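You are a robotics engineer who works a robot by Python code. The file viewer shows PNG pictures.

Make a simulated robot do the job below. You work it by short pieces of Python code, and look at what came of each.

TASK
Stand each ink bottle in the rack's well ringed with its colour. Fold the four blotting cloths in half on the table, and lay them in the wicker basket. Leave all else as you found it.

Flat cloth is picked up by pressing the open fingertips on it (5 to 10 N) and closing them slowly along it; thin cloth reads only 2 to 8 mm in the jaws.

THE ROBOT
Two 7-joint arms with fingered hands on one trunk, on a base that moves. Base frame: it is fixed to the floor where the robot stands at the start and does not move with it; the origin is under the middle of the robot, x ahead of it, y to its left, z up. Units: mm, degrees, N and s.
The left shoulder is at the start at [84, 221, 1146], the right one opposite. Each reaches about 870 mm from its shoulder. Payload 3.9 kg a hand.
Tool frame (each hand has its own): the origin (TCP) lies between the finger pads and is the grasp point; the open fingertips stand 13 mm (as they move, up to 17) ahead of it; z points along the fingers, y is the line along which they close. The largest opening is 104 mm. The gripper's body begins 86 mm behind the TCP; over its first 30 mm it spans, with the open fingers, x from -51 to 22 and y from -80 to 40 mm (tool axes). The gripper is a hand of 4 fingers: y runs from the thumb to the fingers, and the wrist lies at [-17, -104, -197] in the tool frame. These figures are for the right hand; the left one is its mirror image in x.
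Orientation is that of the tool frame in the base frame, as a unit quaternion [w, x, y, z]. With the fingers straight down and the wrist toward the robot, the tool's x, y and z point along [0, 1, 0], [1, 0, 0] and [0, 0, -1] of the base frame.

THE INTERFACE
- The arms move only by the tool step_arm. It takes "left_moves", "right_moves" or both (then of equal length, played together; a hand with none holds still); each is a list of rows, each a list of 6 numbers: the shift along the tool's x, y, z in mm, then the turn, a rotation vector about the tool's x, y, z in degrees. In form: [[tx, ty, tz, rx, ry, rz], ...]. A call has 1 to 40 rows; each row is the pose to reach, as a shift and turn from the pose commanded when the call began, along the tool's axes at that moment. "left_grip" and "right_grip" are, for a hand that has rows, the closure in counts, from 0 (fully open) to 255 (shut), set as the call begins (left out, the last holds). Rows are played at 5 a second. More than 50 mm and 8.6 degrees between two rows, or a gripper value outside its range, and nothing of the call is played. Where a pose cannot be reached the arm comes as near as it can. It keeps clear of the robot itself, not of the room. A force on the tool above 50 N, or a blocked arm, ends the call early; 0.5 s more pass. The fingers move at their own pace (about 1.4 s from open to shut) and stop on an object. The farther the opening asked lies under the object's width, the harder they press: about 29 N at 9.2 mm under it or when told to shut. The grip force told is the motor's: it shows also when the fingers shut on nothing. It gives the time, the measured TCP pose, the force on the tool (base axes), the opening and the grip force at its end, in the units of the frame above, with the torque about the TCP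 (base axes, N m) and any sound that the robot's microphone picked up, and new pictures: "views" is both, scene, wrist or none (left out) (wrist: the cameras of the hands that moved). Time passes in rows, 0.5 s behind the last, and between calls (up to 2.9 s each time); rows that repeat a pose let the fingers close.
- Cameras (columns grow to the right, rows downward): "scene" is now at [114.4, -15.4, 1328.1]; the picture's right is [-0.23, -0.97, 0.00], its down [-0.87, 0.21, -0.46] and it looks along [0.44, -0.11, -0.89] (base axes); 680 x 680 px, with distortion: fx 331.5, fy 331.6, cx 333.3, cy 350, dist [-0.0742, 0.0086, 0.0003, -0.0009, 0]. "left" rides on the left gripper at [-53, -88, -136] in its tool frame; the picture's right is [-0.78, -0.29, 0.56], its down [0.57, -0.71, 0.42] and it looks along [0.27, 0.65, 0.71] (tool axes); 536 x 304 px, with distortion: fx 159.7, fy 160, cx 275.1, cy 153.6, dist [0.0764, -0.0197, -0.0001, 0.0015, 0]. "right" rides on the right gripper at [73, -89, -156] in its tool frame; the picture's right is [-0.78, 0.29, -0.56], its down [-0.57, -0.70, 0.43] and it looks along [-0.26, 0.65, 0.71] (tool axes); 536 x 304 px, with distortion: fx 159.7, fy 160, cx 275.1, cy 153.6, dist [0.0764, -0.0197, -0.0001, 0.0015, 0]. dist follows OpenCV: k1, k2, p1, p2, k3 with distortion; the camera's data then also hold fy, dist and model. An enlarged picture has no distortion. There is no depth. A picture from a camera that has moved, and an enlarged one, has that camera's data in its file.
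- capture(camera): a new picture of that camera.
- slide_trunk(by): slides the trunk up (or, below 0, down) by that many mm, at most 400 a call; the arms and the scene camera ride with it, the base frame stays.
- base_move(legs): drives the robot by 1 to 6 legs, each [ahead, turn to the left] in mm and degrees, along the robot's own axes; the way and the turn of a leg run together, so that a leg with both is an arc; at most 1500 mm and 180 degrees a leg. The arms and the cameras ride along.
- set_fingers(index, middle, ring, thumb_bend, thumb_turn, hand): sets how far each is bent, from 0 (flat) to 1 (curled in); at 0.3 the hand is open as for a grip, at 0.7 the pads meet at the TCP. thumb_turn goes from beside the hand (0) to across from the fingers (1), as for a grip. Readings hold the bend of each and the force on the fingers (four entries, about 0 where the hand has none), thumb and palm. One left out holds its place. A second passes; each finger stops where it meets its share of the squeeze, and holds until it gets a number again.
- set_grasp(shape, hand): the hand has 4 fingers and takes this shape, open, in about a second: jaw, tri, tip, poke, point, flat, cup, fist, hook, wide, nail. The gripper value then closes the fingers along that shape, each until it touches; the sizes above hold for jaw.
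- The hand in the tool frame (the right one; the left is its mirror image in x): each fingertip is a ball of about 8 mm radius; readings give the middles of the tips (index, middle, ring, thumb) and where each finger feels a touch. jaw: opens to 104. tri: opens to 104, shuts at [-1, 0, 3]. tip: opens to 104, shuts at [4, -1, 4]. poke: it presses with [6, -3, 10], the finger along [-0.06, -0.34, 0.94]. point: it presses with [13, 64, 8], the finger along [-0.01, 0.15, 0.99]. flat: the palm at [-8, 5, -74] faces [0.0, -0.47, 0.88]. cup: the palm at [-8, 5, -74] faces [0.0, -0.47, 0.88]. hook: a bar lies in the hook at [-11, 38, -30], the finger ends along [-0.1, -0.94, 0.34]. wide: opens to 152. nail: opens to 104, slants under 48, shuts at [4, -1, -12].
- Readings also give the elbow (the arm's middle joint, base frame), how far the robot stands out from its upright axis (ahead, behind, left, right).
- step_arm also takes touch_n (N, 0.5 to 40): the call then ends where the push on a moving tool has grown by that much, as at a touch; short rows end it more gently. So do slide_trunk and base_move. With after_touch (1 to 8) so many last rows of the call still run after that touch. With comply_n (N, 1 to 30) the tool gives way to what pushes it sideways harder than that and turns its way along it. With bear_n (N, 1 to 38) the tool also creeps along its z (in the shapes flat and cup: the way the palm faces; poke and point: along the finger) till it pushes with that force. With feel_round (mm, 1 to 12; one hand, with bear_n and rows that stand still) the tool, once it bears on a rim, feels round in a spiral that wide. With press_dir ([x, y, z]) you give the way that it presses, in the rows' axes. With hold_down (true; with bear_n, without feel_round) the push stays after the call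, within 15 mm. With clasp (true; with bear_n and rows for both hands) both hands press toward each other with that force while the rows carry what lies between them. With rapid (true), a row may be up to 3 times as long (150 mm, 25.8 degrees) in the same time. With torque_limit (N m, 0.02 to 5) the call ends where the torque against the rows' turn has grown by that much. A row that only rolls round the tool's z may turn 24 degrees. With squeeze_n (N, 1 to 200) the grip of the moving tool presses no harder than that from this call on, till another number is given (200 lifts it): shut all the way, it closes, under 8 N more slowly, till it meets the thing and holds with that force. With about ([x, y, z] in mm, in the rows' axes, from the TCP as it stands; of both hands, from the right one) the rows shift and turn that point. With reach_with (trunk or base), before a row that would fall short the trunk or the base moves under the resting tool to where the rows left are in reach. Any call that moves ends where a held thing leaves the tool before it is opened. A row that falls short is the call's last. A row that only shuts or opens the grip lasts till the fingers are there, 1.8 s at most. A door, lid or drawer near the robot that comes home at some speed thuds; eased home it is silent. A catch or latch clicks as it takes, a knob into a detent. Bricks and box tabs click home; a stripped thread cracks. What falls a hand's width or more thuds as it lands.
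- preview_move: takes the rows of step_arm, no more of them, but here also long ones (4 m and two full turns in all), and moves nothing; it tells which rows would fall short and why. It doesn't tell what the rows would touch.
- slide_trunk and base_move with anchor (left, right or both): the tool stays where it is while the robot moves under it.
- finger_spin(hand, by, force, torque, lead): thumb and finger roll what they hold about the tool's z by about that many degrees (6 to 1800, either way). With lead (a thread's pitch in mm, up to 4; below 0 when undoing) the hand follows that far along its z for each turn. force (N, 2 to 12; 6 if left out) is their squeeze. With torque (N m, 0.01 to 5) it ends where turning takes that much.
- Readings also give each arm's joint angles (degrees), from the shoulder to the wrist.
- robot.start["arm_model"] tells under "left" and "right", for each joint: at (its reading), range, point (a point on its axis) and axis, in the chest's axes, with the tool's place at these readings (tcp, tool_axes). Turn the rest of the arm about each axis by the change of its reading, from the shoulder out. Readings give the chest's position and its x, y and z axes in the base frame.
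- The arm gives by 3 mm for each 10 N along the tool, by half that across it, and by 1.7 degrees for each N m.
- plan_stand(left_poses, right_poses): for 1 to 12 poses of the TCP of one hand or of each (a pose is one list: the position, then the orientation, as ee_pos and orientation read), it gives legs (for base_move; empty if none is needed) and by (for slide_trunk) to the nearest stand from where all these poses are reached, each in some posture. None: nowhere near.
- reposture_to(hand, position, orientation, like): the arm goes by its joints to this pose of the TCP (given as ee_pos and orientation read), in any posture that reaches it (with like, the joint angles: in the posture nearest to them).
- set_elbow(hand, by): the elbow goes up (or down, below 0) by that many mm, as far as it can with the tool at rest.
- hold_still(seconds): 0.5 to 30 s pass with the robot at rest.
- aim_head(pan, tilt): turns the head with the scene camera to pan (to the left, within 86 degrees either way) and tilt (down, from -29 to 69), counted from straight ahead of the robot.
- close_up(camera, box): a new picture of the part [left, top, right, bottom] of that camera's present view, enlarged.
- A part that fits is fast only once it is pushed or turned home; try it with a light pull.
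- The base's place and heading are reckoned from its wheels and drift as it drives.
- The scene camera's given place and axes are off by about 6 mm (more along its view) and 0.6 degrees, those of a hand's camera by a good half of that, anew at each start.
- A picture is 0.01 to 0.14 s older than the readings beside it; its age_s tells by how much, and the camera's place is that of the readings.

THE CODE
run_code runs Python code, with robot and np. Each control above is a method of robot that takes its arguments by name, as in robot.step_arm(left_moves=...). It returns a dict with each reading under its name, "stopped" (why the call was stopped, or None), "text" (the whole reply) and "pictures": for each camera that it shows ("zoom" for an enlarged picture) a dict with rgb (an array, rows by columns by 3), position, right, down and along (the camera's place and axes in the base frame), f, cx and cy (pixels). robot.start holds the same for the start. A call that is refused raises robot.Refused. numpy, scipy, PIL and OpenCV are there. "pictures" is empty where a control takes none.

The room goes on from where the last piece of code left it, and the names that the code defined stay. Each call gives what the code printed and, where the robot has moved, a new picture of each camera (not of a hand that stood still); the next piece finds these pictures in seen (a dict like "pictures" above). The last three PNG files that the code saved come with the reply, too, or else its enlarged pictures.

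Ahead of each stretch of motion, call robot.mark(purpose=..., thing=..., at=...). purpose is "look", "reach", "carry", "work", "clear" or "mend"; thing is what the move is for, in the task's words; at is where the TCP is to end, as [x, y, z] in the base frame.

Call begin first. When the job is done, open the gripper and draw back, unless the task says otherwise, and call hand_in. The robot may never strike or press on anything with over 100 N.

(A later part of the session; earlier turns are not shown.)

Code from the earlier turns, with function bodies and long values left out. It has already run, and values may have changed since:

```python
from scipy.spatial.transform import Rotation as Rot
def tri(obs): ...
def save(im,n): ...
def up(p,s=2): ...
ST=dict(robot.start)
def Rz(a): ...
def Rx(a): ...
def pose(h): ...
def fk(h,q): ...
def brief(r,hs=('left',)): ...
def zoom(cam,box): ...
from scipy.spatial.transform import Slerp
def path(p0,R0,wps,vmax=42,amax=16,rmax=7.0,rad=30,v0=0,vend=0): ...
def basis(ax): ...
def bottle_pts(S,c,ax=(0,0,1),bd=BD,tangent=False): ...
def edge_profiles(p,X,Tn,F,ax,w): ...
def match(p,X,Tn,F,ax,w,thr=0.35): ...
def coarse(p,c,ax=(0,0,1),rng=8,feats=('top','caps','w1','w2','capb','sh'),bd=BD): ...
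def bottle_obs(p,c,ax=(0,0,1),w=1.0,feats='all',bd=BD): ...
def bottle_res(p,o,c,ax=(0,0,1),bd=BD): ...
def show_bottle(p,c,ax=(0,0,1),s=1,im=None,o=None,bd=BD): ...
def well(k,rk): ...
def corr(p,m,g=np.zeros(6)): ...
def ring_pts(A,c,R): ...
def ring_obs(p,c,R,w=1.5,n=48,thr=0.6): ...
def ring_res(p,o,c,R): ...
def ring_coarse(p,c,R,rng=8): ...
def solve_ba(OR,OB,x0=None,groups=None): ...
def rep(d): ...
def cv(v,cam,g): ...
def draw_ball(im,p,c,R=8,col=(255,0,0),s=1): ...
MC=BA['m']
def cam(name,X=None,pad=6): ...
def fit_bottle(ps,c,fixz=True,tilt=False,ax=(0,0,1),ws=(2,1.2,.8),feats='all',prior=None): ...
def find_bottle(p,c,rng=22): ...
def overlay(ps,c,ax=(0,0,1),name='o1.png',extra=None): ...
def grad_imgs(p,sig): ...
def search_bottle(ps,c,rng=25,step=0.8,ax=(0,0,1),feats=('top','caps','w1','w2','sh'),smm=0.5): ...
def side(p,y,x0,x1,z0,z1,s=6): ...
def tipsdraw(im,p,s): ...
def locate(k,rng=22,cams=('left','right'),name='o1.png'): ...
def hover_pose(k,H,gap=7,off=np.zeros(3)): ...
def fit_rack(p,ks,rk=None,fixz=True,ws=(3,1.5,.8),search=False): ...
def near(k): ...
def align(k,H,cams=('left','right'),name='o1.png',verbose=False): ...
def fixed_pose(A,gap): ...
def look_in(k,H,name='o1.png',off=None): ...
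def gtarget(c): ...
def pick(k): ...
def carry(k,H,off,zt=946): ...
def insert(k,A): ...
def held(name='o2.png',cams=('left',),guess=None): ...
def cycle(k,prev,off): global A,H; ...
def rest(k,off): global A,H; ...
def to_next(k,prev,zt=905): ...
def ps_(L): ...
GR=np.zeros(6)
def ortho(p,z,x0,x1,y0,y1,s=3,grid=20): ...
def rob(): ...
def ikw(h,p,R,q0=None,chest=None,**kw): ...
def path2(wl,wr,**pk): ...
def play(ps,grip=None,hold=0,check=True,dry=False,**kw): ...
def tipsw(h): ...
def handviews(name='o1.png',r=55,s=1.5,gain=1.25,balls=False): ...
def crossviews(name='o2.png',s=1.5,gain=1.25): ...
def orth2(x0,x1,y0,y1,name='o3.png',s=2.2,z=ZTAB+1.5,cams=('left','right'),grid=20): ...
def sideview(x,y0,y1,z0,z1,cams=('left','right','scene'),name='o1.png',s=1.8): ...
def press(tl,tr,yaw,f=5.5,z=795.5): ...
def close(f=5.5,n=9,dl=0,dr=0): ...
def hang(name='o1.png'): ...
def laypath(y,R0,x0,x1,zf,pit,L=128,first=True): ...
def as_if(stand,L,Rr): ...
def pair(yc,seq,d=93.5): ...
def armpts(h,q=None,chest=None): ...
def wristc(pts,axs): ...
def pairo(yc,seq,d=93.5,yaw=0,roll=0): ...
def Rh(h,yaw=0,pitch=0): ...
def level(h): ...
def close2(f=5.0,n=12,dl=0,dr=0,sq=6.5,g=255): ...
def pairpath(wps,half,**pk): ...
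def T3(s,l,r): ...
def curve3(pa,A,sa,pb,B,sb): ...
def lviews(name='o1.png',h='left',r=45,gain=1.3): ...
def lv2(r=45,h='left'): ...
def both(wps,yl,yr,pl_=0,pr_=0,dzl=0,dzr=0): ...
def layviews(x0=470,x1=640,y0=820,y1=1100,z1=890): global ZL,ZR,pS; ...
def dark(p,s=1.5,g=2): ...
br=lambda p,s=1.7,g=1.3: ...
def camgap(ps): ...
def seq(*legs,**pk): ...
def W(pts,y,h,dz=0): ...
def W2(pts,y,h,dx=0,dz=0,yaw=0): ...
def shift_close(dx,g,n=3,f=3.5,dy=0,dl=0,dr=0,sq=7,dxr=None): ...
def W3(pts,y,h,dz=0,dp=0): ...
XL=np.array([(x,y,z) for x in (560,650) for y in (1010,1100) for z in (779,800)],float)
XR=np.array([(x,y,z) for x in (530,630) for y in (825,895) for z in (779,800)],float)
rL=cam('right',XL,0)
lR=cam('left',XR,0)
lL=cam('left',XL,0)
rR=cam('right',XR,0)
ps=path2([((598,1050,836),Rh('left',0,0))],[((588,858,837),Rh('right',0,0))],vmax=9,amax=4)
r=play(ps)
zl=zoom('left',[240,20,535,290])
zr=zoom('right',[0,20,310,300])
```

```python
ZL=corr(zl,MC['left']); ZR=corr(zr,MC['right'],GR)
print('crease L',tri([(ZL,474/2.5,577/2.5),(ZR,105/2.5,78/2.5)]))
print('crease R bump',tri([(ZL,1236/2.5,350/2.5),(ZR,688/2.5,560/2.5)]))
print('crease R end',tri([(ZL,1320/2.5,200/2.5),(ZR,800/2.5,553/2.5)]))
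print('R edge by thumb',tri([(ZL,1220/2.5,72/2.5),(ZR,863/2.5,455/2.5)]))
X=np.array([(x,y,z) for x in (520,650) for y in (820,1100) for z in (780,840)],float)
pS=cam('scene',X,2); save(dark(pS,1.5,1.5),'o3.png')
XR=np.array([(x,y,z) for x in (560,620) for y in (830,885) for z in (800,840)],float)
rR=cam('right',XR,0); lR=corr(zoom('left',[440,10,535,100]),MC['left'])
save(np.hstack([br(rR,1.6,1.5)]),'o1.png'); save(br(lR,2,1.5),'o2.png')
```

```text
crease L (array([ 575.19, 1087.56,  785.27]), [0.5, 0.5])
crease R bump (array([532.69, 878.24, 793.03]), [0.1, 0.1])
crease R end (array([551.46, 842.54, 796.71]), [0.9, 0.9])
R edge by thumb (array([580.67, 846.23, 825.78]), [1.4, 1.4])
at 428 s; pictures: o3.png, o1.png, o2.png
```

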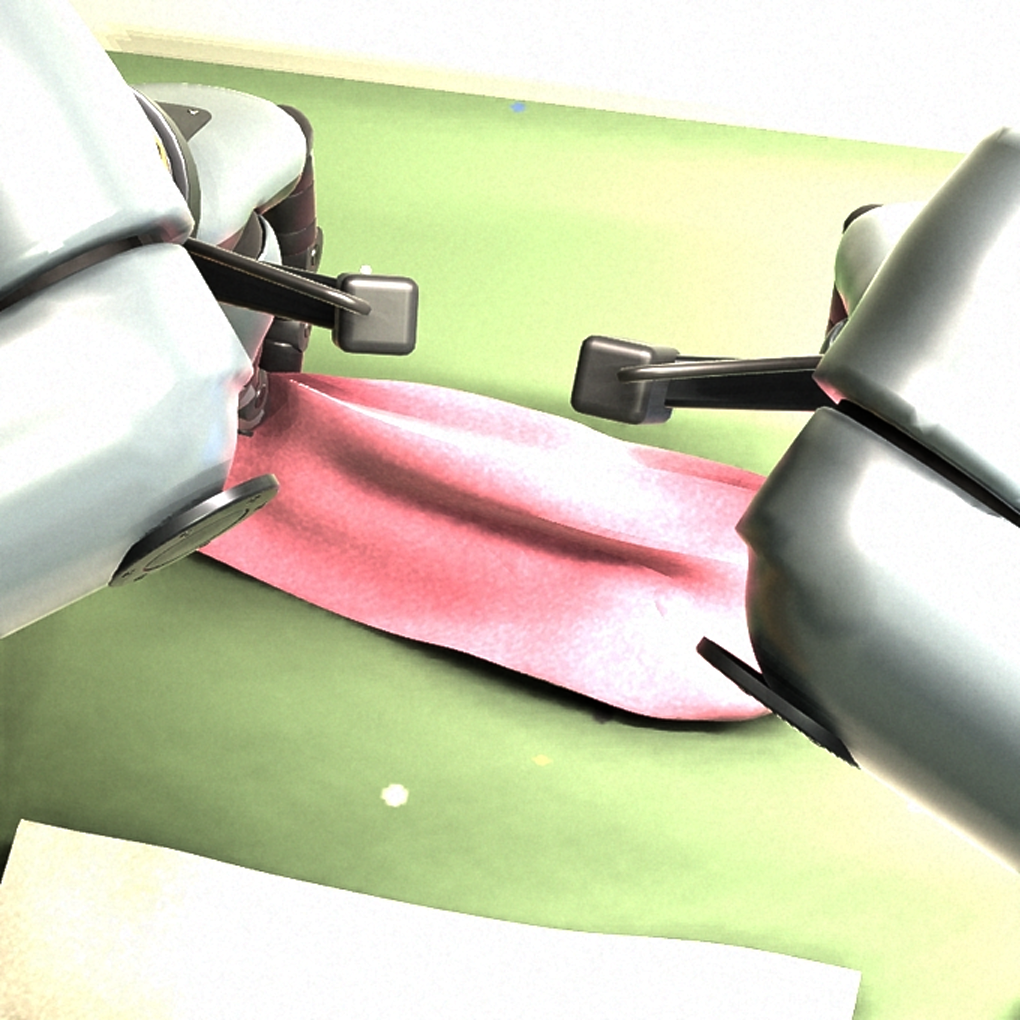

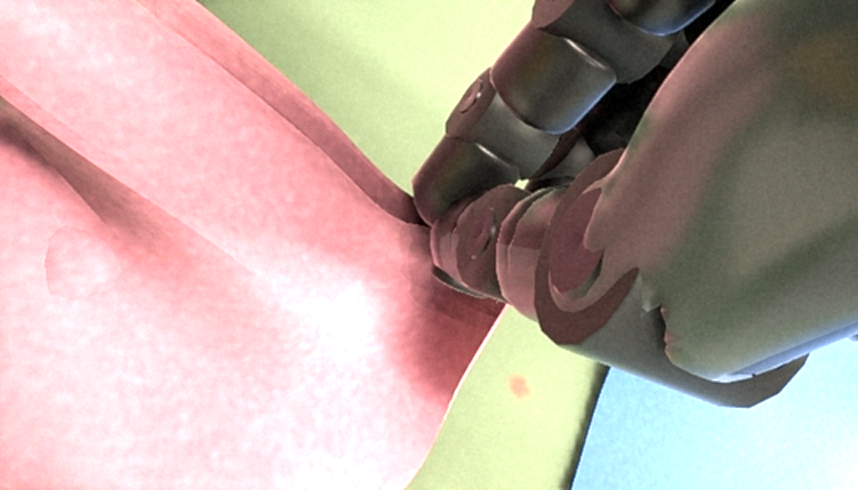

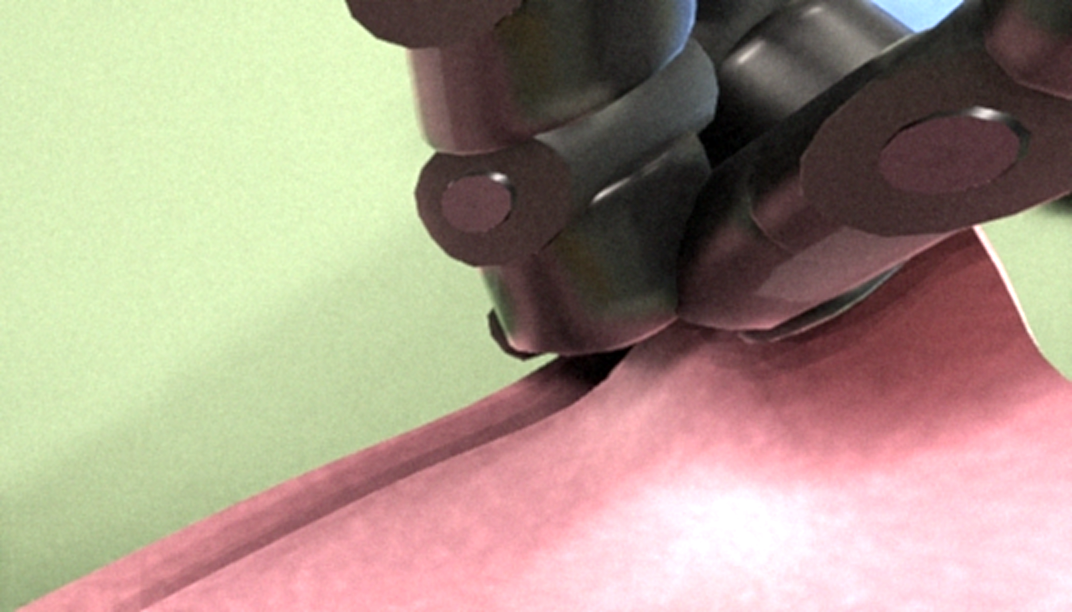

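```python
robot.mark(purpose='mend',thing='pink blotting cloth',at=[598.,1048.,890.])
ps=path2([((598,1048,890),Rh('left',0,0))],[((592,861,892),Rh('right',0,0))],vmax=9,amax=3)
r=play(ps,hold=1); brief(r,('left','right'))
layviews(520,650,820,1100,890)
```

```text
t=430.4 stopped=None
 left: pos [599.0, 1047.7, 889.4] q [0.006, 0.706, 0.708, -0.009] F [-0.2, -0.4, -0.1] M [0.05, -0.03, 0.02] w 2.9 gf 19.6
   tips [[-7.0, 8.0, 4.0], [10.6, 7.5, 2.6], [30.3, -4.0, -64.0], [-0.1, -9.1, 2.1]] ff [0.1, 0.0, 0.0, 0.0, 0.1, 0.1] j [34.7, 34.9, -48.2, 103.2, 22.3, -71.9, 50.9]
 right: pos [592.1, 861.0, 891.8] q [-0.012, 0.708, 0.706, 0.007] F [0.4, -0.5, -0.2] M [0.07, 0.03, 0.03] w 1.6 gf 20.1
   tips [[7.7, 5.8, 3.1], [-11.1, 4.9, 2.2], [-29.1, -5.0, -63.5], [0.1, -3.2, 0.8]] ff [0.0, 0.1, 0.0, 0.0, 0.1, 0.1] j [23.2, 29.8, -41.0, 110.7, 7.2, -85.9, 61.5]
  left joints allow a turn about the tool's z of: [140.0, -30.0]
  right joints allow a turn about the tool's z of: [30.0, -240.0]
at 430 s; pictures: scene, right, left, o3.png, o1.png, o2.png
```

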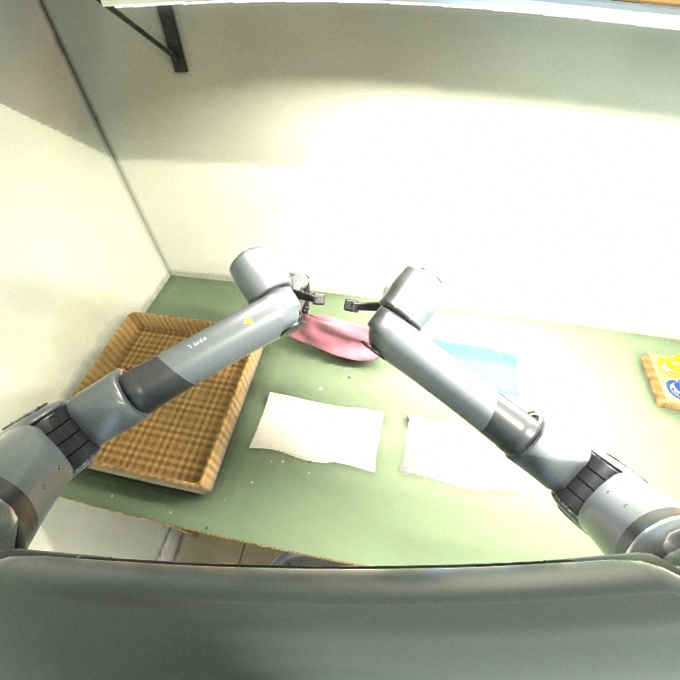

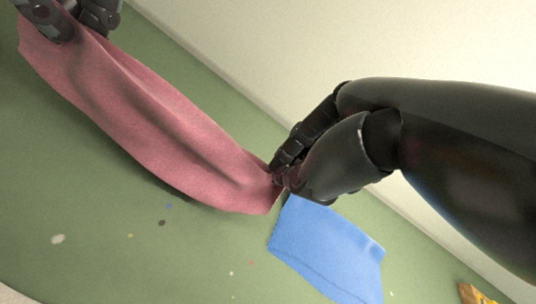

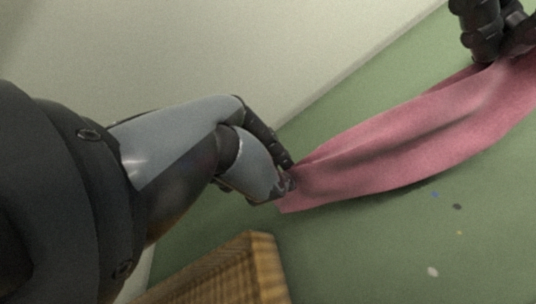

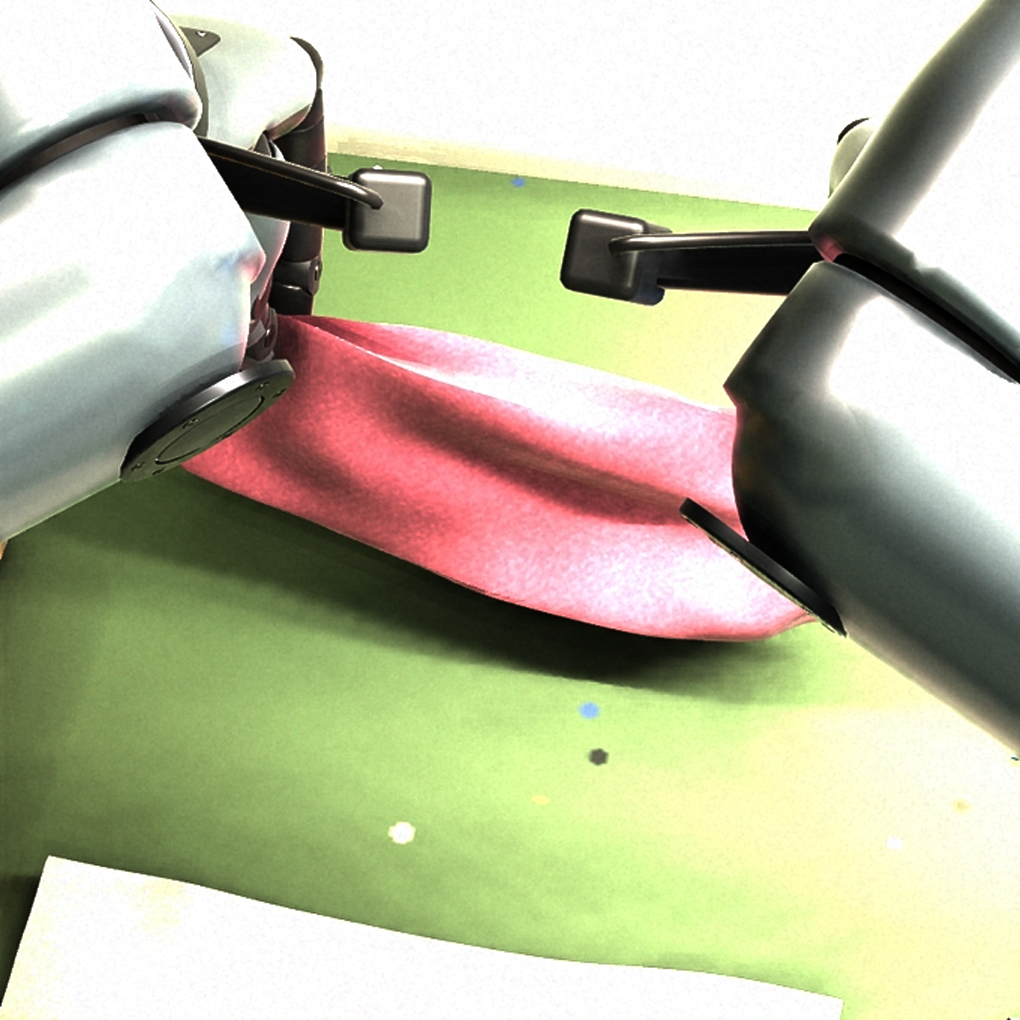

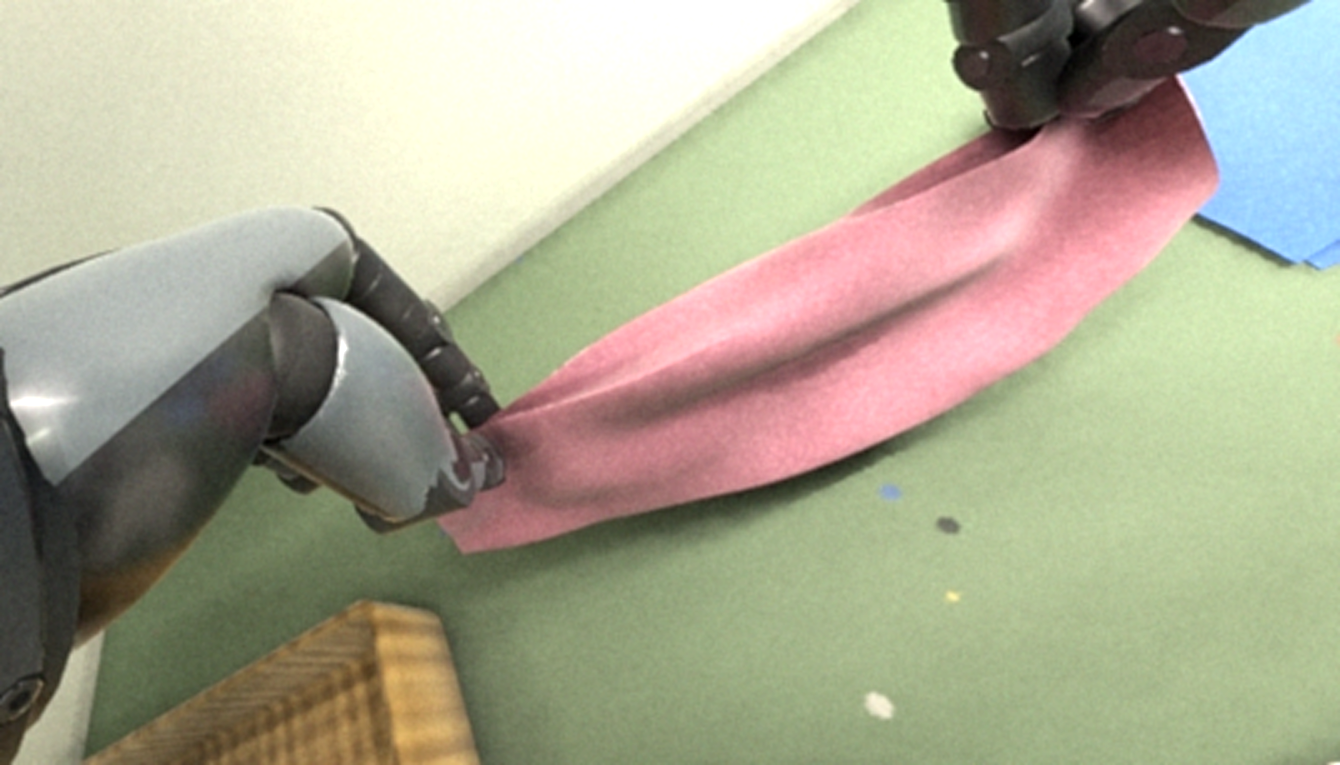

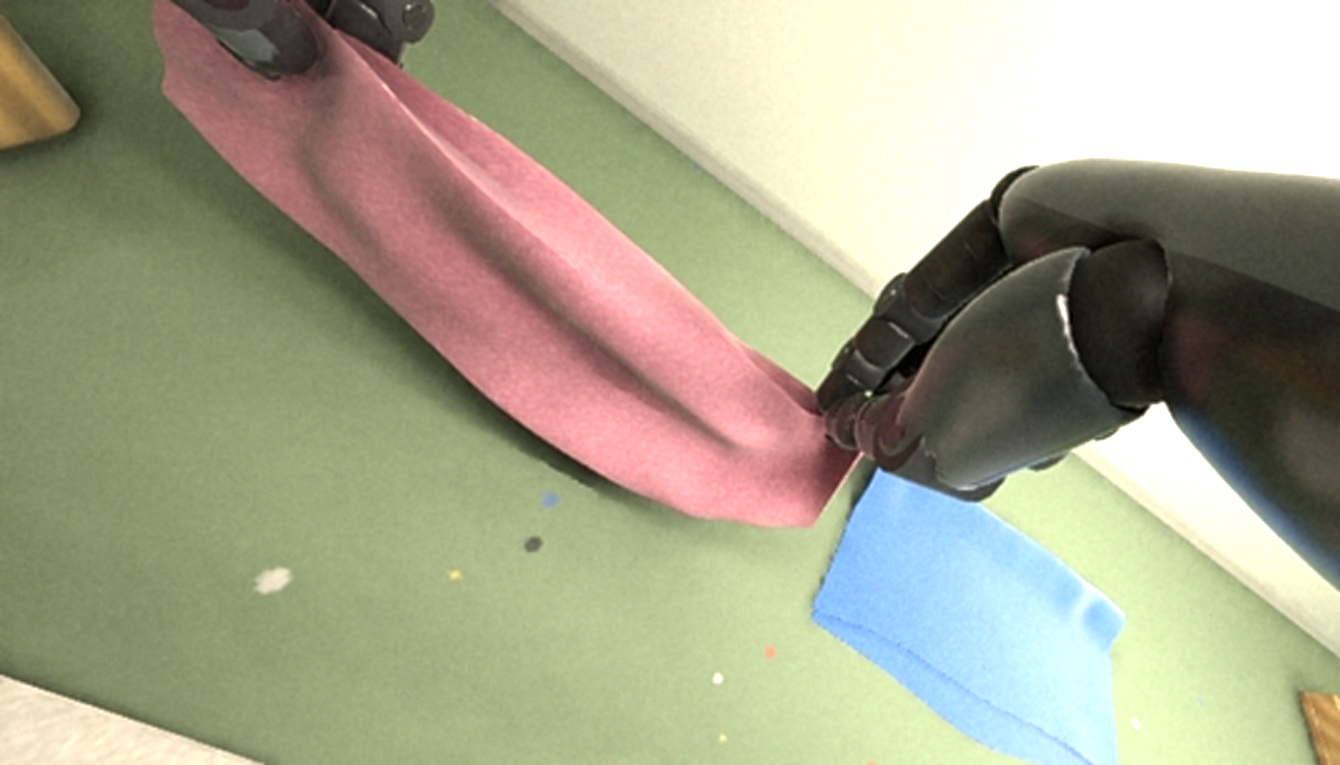

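```python
print('crease L',tri([(ZL,463/2.5,553/2.5),(ZR,163/2.5,90/2.5)]))
print('crease R end',tri([(ZL,1219/2.5,185/2.5),(ZR,812/2.5,527/2.5)]))
def tiltpath(c1,th1,L1,Rl1,Rr1,N=18):
    pl,Rl=pose('left'); pr,Rr=pose('right')
    c0=(pl+pr)/2; d0=pl-pr; L0=np.linalg.norm(d0); u0=d0/L0
    u1=np.array([0,np.cos(np.radians(th1)),np.sin(np.radians(th1))])
    ang=np.arccos(np.clip(u0@u1,-1,1))
    sl=Slerp([0,1],Rot.from_matrix([Rl,Rl1])); sr=Slerp([0,1],Rot.from_matrix([Rr,Rr1]))
    ps={'left':[],'right':[]}
    for i in range(1,N+1):
        t=i/N; s=t*t*(3-2*t)
        u=(np.sin((1-s)*ang)*u0+np.sin(s*ang)*u1)/np.sin(ang); L=L0+(L1-L0)*s; c=c0+(np.array(c1)-c0)*s
        ps['left'].append((c+u*L/2,sl([s])[0].as_matrix())); ps['right'].append((c-u*L/2,sr([s])[0].as_matrix()))
    return ps
for rl,pl_,rr,pr_ in ((30,-15,70,-10),(40,-25,75,-20),(20,-20,75,-20),(50,-30,75,-30)):
    ps=tiltpath((565,965,990),75,184,Rx(rl)@Rh('left',0,pl_),Rx(rr)@Rh('right',0,pr_))
    print(rl,pl_,rr,pr_,camgap(ps),ps['left'][-1][0].round(),ps['right'][-1][0].round(),play(ps,dry=True))
```

```text
crease L (array([ 587.66, 1087.86,  838.81]), [0.2, 0.2])
crease R end (array([567.71, 841.04, 849.21]), [0.3, 0.3])
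30 -15 70 -10 72 [ 565.  989. 1079.] [565. 941. 901.] every row is in reach
left fingertips at the last pose, as now bent (base frame): [[574.0, 983.0, 1074.0], [573.0, 998.0, 1083.0], [546.0, 985.0, 1147.0], [557.0, 990.0, 1075.0]]
right fingertips at the last pose, as now bent (base frame): [[570.0, 945.0, 907.0], [570.0, 938.0, 890.0], [549.0, 872.0, 893.0], [561.0, 941.0, 901.0]]
40 -25 75 -20 72 [ 565.  989. 1079.] [565. 941. 901.] every row is in reach
left fingertips at the last pose, as now bent (base frame): [[574.0, 983.0, 1074.0], [573.0, 996.0, 1086.0], [535.0, 976.0, 1142.0], [558.0, 992.0, 1075.0]]
right fingertips at the last pose, as now bent (base frame): [[570.0, 944.0, 908.0], [570.0, 939.0, 890.0], [539.0, 877.0, 886.0], [561.0, 942.0, 901.0]]
20 -20 75 -20 72 [ 565.  989. 1079.] [565. 941. 901.] every row is in reach
left fingertips at the last pose, as now bent (base frame): [[574.0, 982.0, 1076.0], [573.0, 998.0, 1082.0], [540.0, 997.0, 1145.0], [557.0, 990.0, 1074.0]]
right fingertips at the last pose, as now bent (base frame): [[570.0, 944.0, 908.0], [570.0, 939.0, 890.0], [539.0, 877.0, 886.0], [561.0, 942.0, 901.0]]
50 -30 75 -30 72 [ 565.  989. 1079.] [565. 941. 901.] right hand would fall short: row 17, 18 (row 17: the arm would meet the robot's body; short by 6.0 mm and 3.0 degrees; another posture of the arm reaches the last pose; with reach_with the robot looks for a place from which the rows are in reach)
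left fingertips at the last pose, as now bent (base frame): [[574.0, 983.0, 1074.0], [573.0, 994.0, 1088.0], [531.0, 967.0, 1137.0], [558.0, 993.0, 1075.0]]
right fingertips at the last pose, as now bent (base frame): [[570.0, 943.0, 908.0], [570.0, 938.0, 891.0], [529.0, 882.0, 884.0], [562.0, 942.0, 901.0]]
at 430 s; pictures: scene
```

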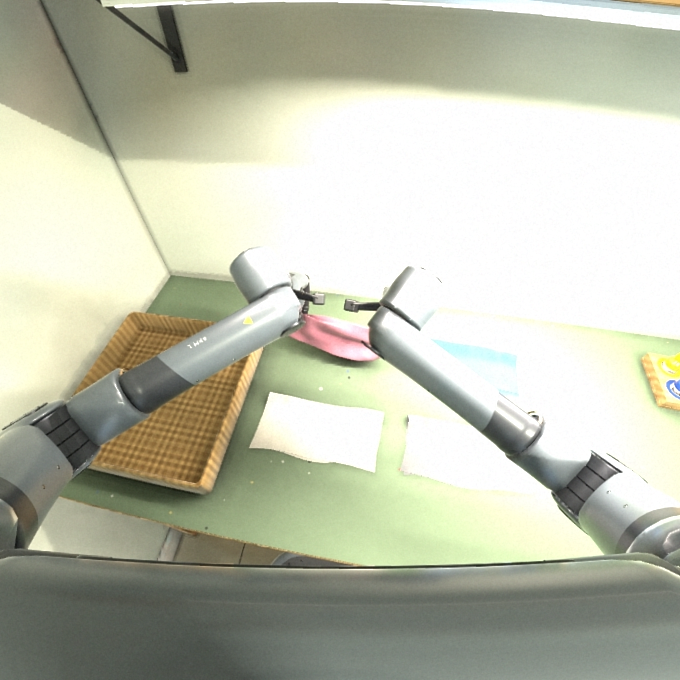

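```python
ps=tiltpath((570,975,990),76,184,Rx(42)@Rh('left',0,-12),Rx(76)@Rh('right',0,-8),N=18)
print(camgap(ps))
robot.mark(purpose='mend',thing='pink blotting cloth',at=[float(v) for v in ps['left'][-1][0]])
r=play(ps,hold=3); brief(r,('left','right')); print(ST['left_elbow'],ST['right_elbow'])
X=np.array([(x,y,z) for x in (540,610) for y in (910,1100) for z in (840,1110)],float)
pS=cam('scene',X,2); save(dark(pS,1.5,1.5),'o3.png')
pL=cam('left'); pR=cam('right')
save(br(pL,2.5,1.3),'o1.png'); save(br(pR,2.5,1.3),'o2.png')
```

```text
72
t=434.6 stopped=None
 left: pos [570.7, 996.5, 1079.2] q [-0.178, 0.689, 0.63, 0.311] F [0.1, -0.1, -0.3] M [0.03, 0.03, 0.02] w 2.7 gf 19.5
   tips [[-7.0, 8.0, 4.0], [10.6, 7.5, 2.6], [30.3, -4.0, -64.0], [-0.2, -8.0, 1.7]] ff [0.0, 0.0, 0.0, 0.0, 0.0, 0.0] j [62.6, 28.1, -64.7, 111.2, 8.9, -111.2, 42.4]
 right: pos [569.6, 952.9, 900.6] q [-0.405, 0.578, 0.523, 0.479] F [0.1, -0.8, -0.1] M [0.02, -0.02, 0.08] w 1.2 gf 20.1
   tips [[7.7, 5.8, 3.1], [-11.3, 6.1, 2.3], [-29.1, -5.0, -63.5], [-0.5, -1.7, -0.2]] ff [0.1, 0.0, 0.0, 0.0, 0.0, 0.0] j [-3.7, 18.2, -30.0, 106.9, 27.6, -13.4, 67.0]
  left_mean force: [0.14, -0.09, -0.29]
  right_mean force: [0.14, -0.73, 0.0]
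  left joints allow a turn about the tool's z of: [170.0, -10.0]
  right joints allow a turn about the tool's z of: [90.0, -330.0]
[313.1, 1213.0, 1124.1] [140.0, 593.0, 940.9]
at 435 s; pictures: scene, right, left, o3.png, o1.png, o2.png
```

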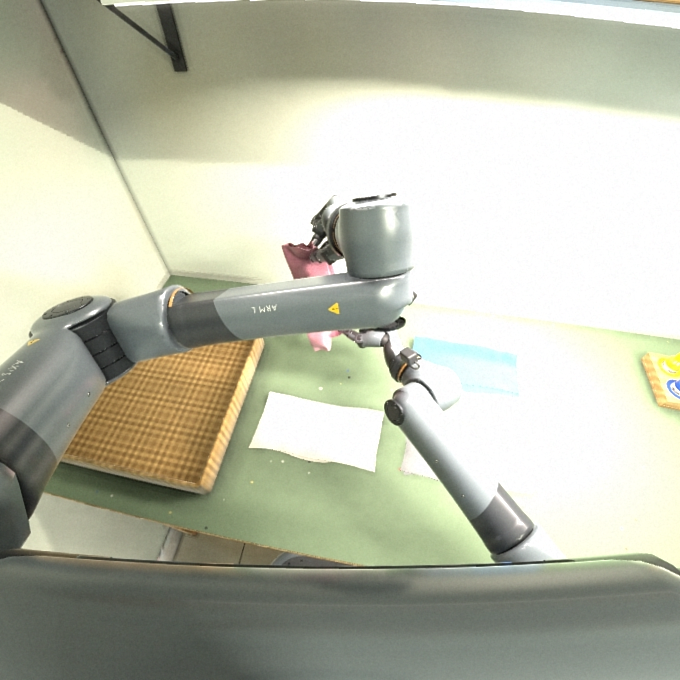

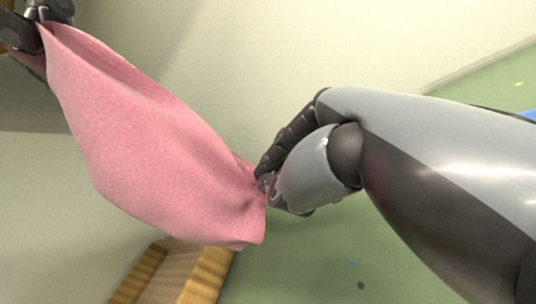

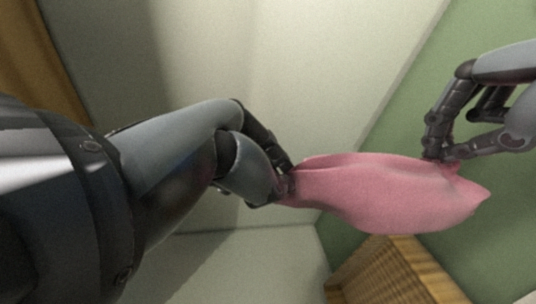

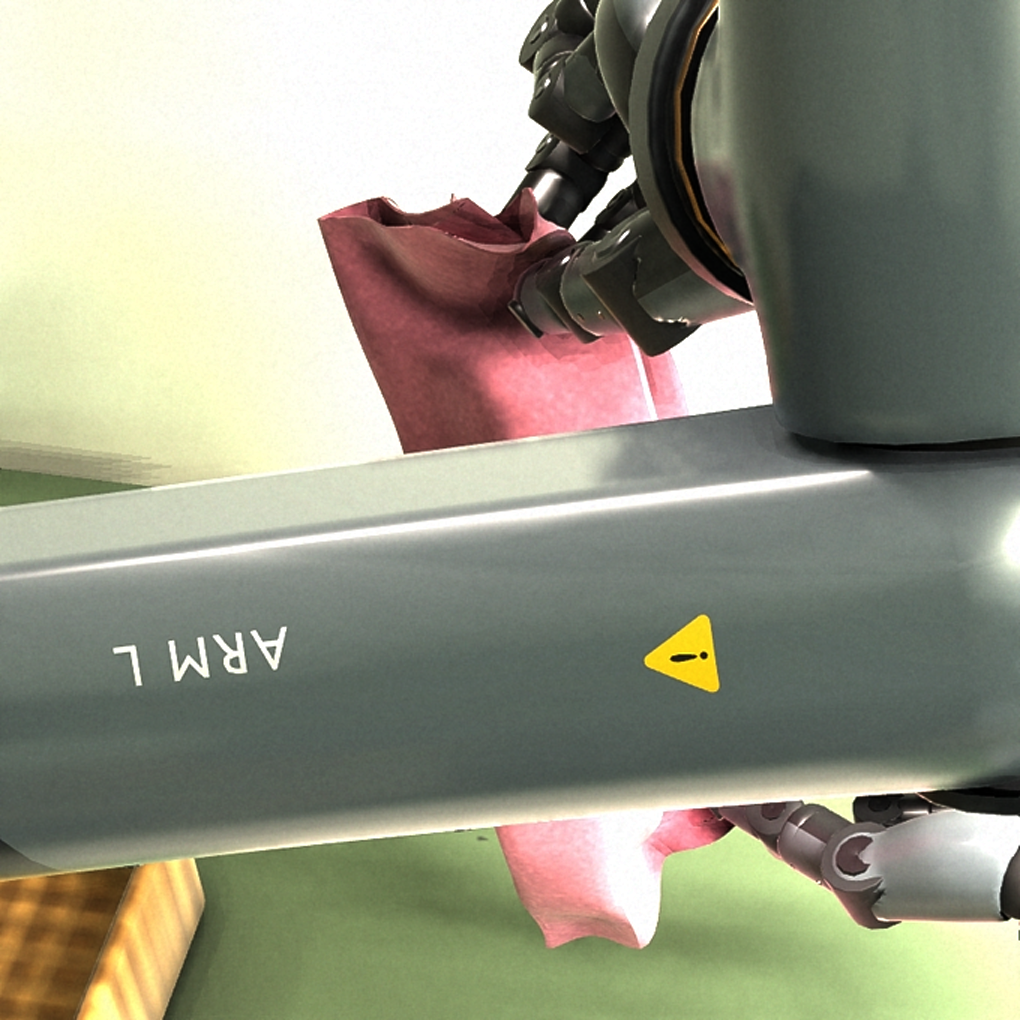

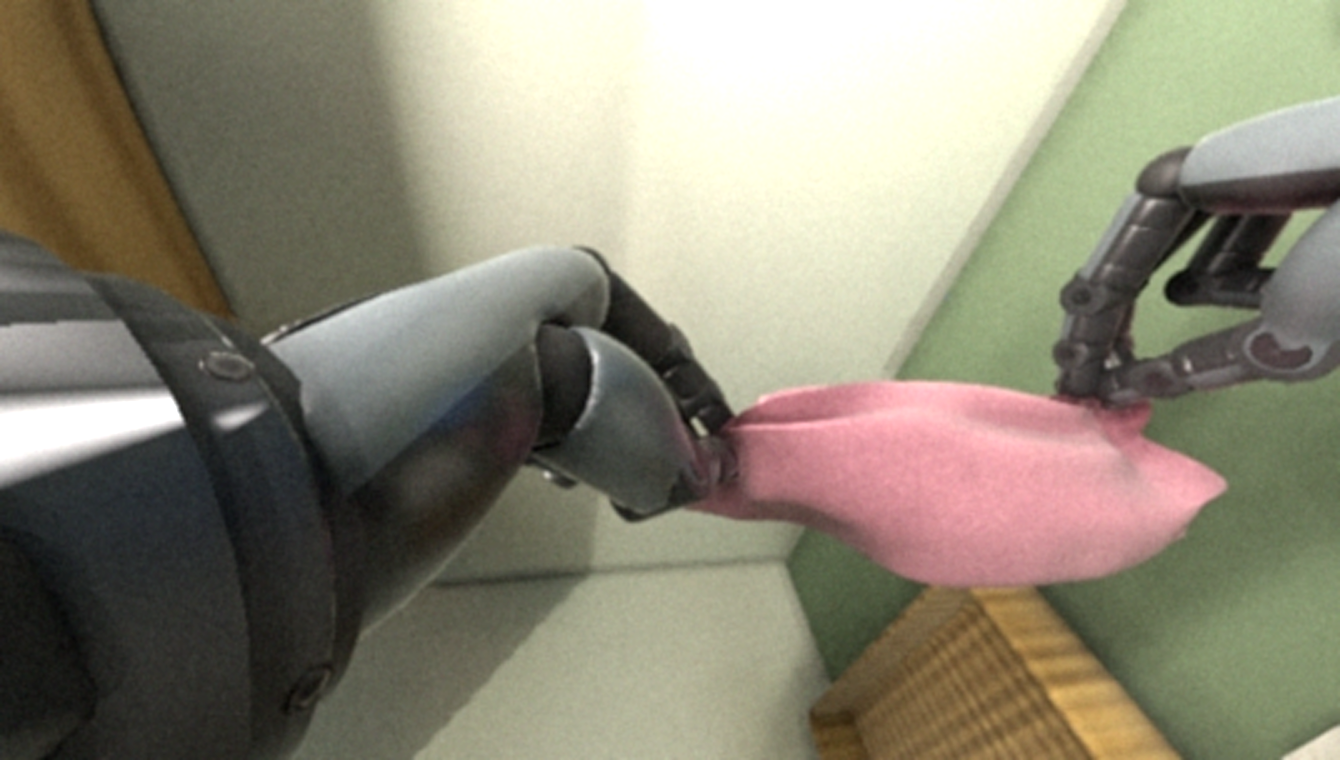

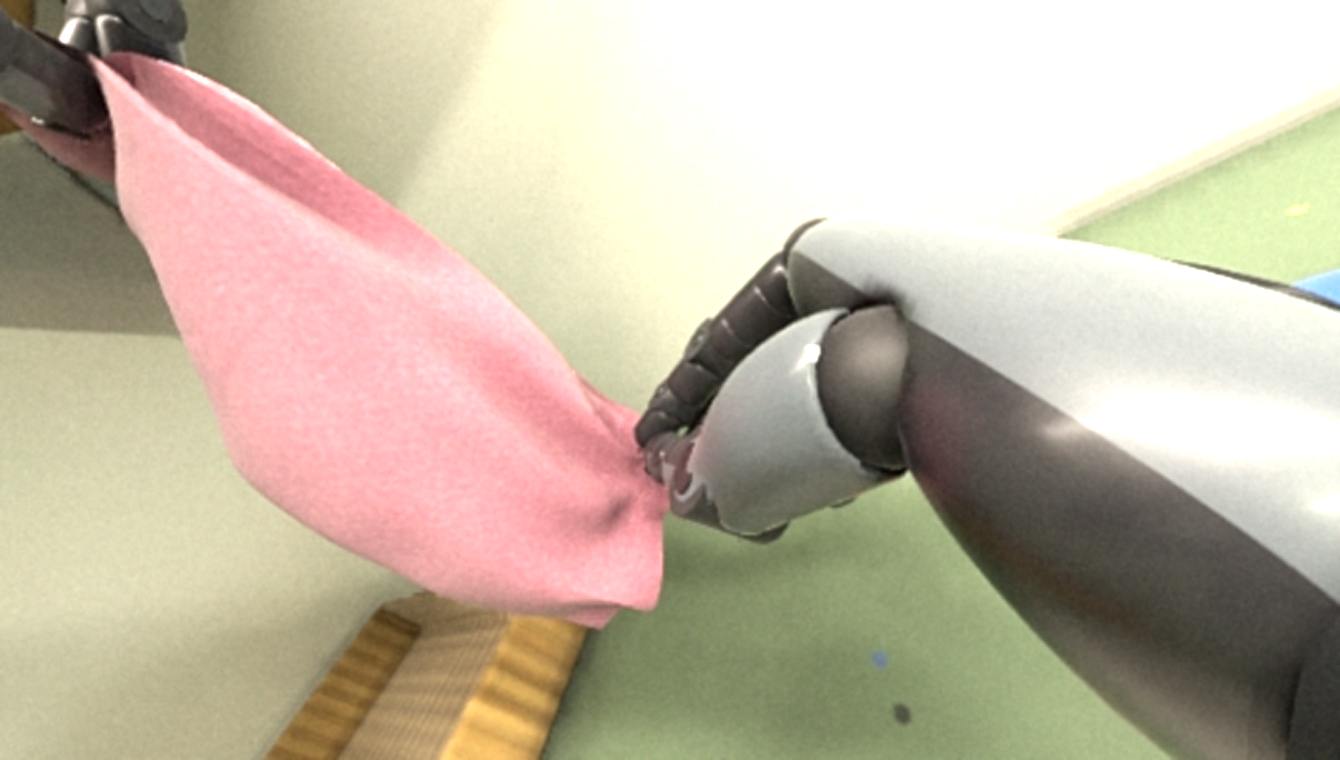

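```python
pr,Rr=pose('right')
tgt=pr+np.array([25,-70,12.])
robot.mark(purpose='mend',thing='pink blotting cloth',at=[float(v) for v in tgt])
ps={'right':[(pr,Rr)]+path(pr,Rr,[(tgt,Rx(76)@Rh('right',0,10))],vmax=16,amax=6,rmax=4)}
r=play(ps,grip=60,hold=4); brief(r,('left','right'))
def vviews():
    global pS,pL,pR
    X=np.array([(x,y,z) for x in (540,610) for y in (910,1100) for z in (800,1110)],float)
    pS=cam('scene',X,2); save(dark(pS,1.5,1.5),'o3.png')
    pL=corr(zoom('left',[250,60,535,300]),MC['left']); pR=corr(zoom('right',[0,0,330,300]),MC['right'],GR)
    save(br(pL,2.5,1.3),'o1.png'); save(br(pR,2.5,1.2),'o2.png')
vviews()
```

```text
t=438.4 stopped=None
 left: pos [570.7, 996.5, 1079.1] q [-0.178, 0.689, 0.63, 0.311] F [0.1, -0.1, -0.1] M [0.02, 0.03, 0.03] w 2.7 gf 19.7
   tips [[-7.0, 8.0, 4.0], [10.6, 7.5, 2.6], [30.3, -4.0, -64.0], [-0.2, -8.0, 1.7]] ff [0.0, 0.1, 0.1, 0.0, 0.1, 0.1] j [62.6, 28.1, -64.7, 111.2, 8.9, -111.2, 42.5]
 right: pos [594.5, 882.6, 912.4] q [-0.493, 0.511, 0.587, 0.389] F [-0.1, -0.7, -0.2] M [0.04, -0.02, 0.01] w 78.9 gf 0.0
   tips [[10.8, 48.3, 3.1], [-10.4, 46.5, 3.8], [-30.1, -6.6, -54.1], [0.4, -48.6, 3.2]] ff [0.0, 0.0, 0.0, 0.1, 0.0, 0.2] j [37.4, 64.7, -74.9, 101.7, 55.0, 19.5, 90.6]
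  left_mean force: [0.06, -0.14, -0.03]
  right_mean force: [-0.12, -0.65, -0.17]
  right joints allow a turn about the tool's z of: [40.0, -90.0]
at 439 s; pictures: scene, right, o3.png, o1.png, o2.png
```

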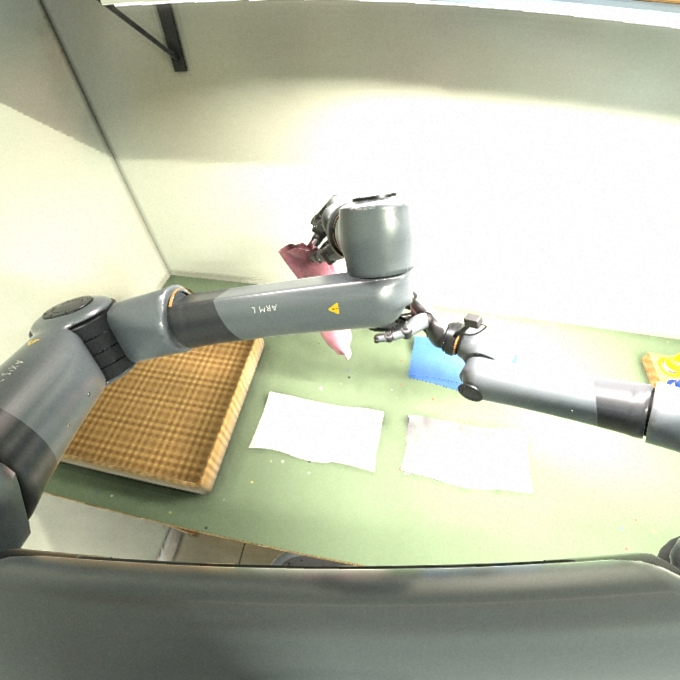

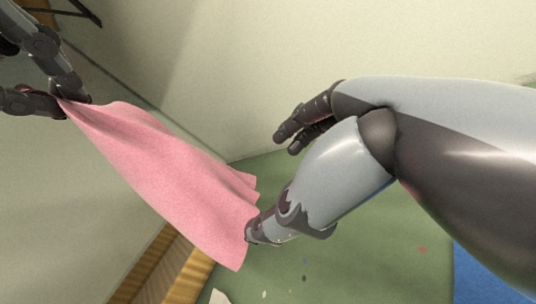

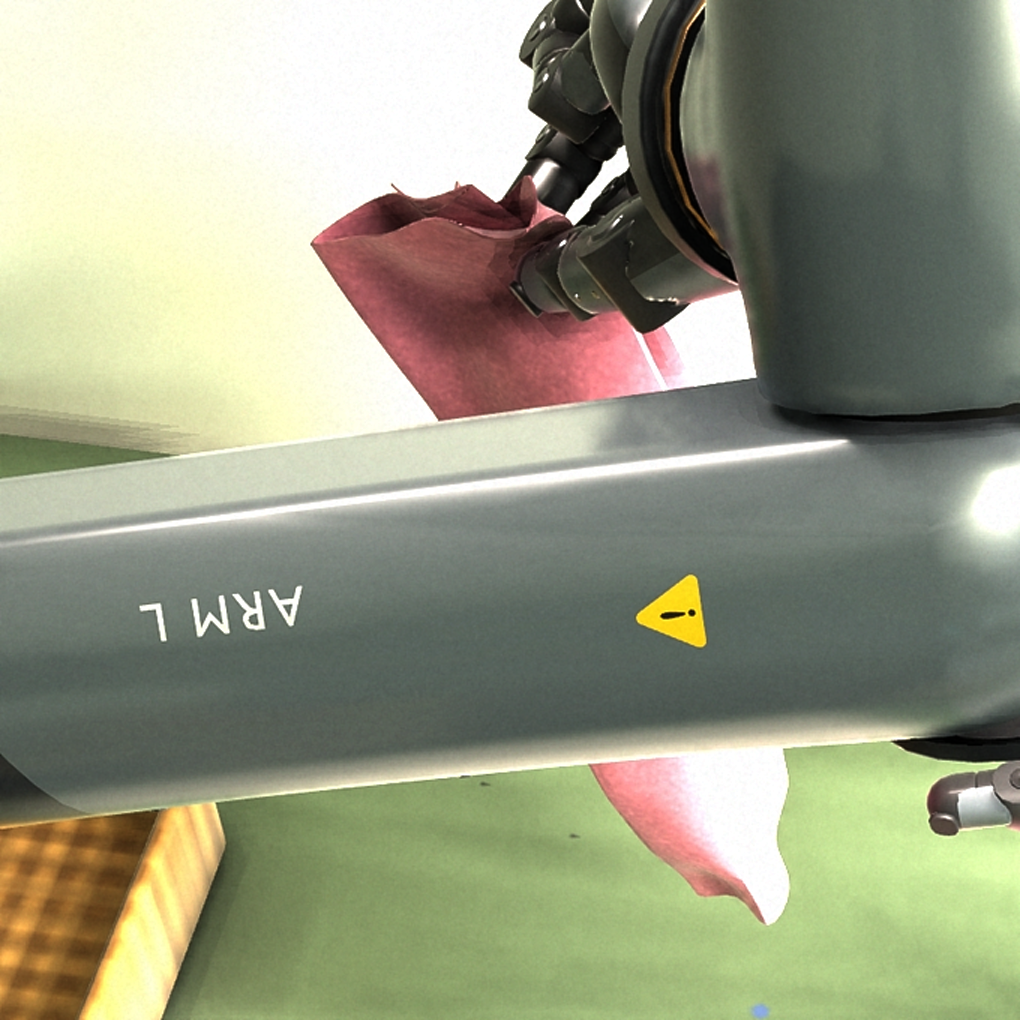

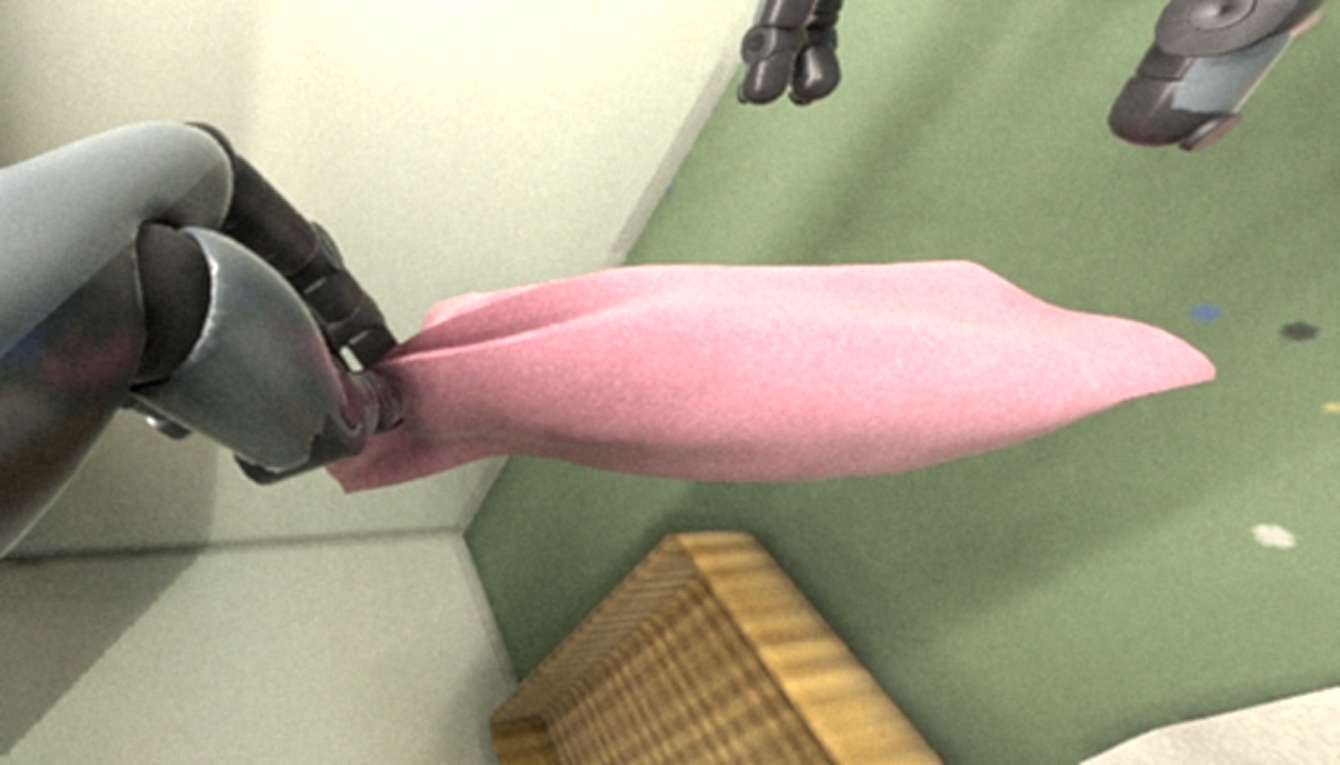

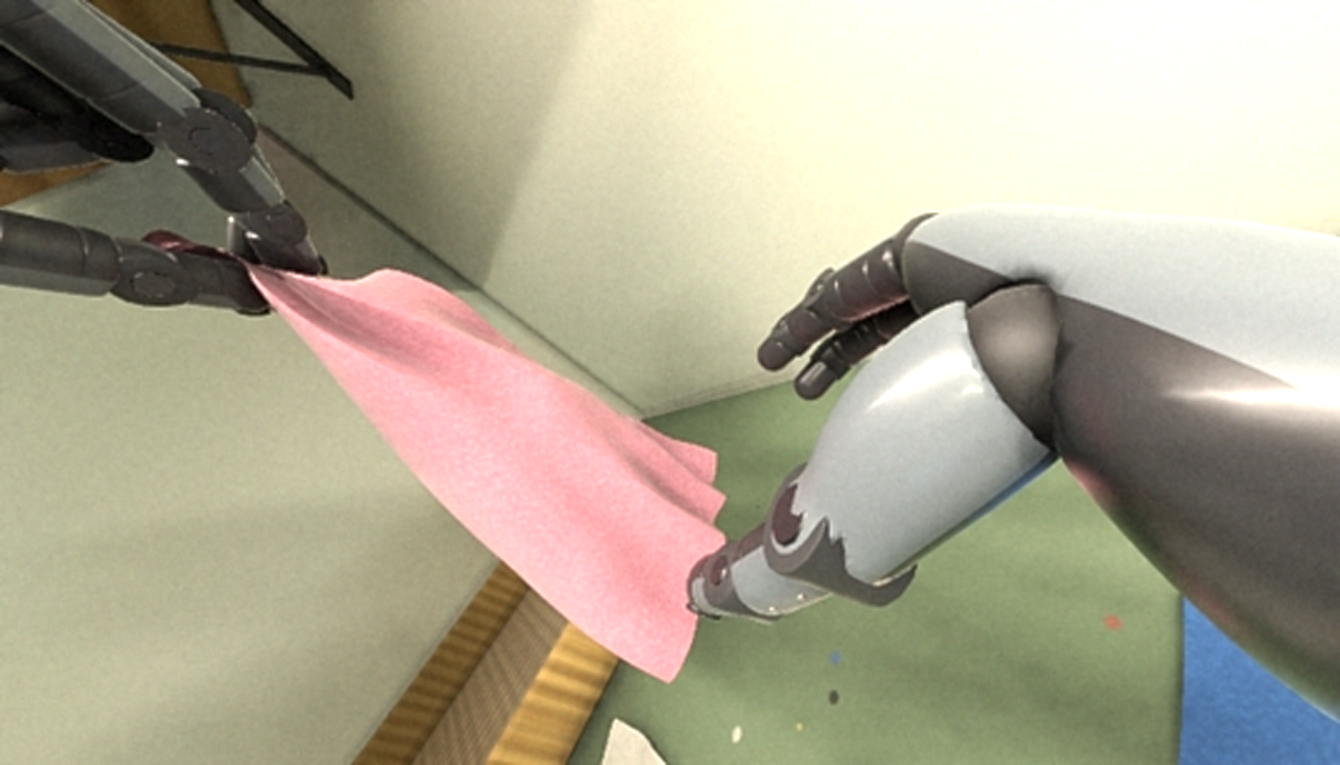

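```python
pl,Rl=pose('left')
RL=Rz(-85)@Rx(38)@Rh('left',0,-10)
ps={'left':path(pl,Rl,[((572,1010,1085),RL)],vmax=20,amax=6,rmax=6.5)}
print(len(ps['left']))
robot.mark(purpose='mend',thing='pink blotting cloth',at=[572.,1010.,1085.])
r=play(ps,hold=5); brief(r,('left','right')); print(ST['left_elbow'],ST['right_elbow'])
vviews()
```

```text
17
t=443.8 stopped=None
 left: pos [572.2, 1010.3, 1085.0] q [0.062, 0.946, 0.015, 0.319] F [-0.2, 0.2, -0.3] M [-0.03, -0.02, 0.0] w 2.6 gf 19.9
   tips [[-7.0, 8.0, 4.0], [10.6, 7.5, 2.6], [30.3, -4.0, -64.0], [-1.8, -8.4, 2.3]] ff [0.0, 0.1, 0.1, 0.0, 0.1, 0.1] j [56.7, 68.6, -50.5, 123.7, 86.7, -39.0, -45.8]
 right: pos [594.6, 882.6, 912.9] q [-0.493, 0.511, 0.587, 0.389] F [0.0, -0.6, -0.3] M [0.05, -0.03, 0.03] w 78.9 gf 0.0
   tips [[10.8, 48.3, 3.1], [-10.4, 46.5, 3.8], [-30.1, -6.6, -54.1], [0.4, -48.6, 3.2]] ff [0.0, 0.1, 0.1, 0.0, 0.1, 0.0] j [37.4, 64.5, -75.1, 101.4, 55.0, 19.6, 90.7]
  left_mean force: [-0.19, 0.23, -0.26]
  right_mean force: [0.05, -0.66, -0.26]
  left joints allow a turn about the tool's z of: [230.0, -160.0]
[198.9, 1363.2, 1206.1] [308.9, 462.9, 1123.7]
at 444 s; pictures: scene, left, o3.png, o1.png, o2.png
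```

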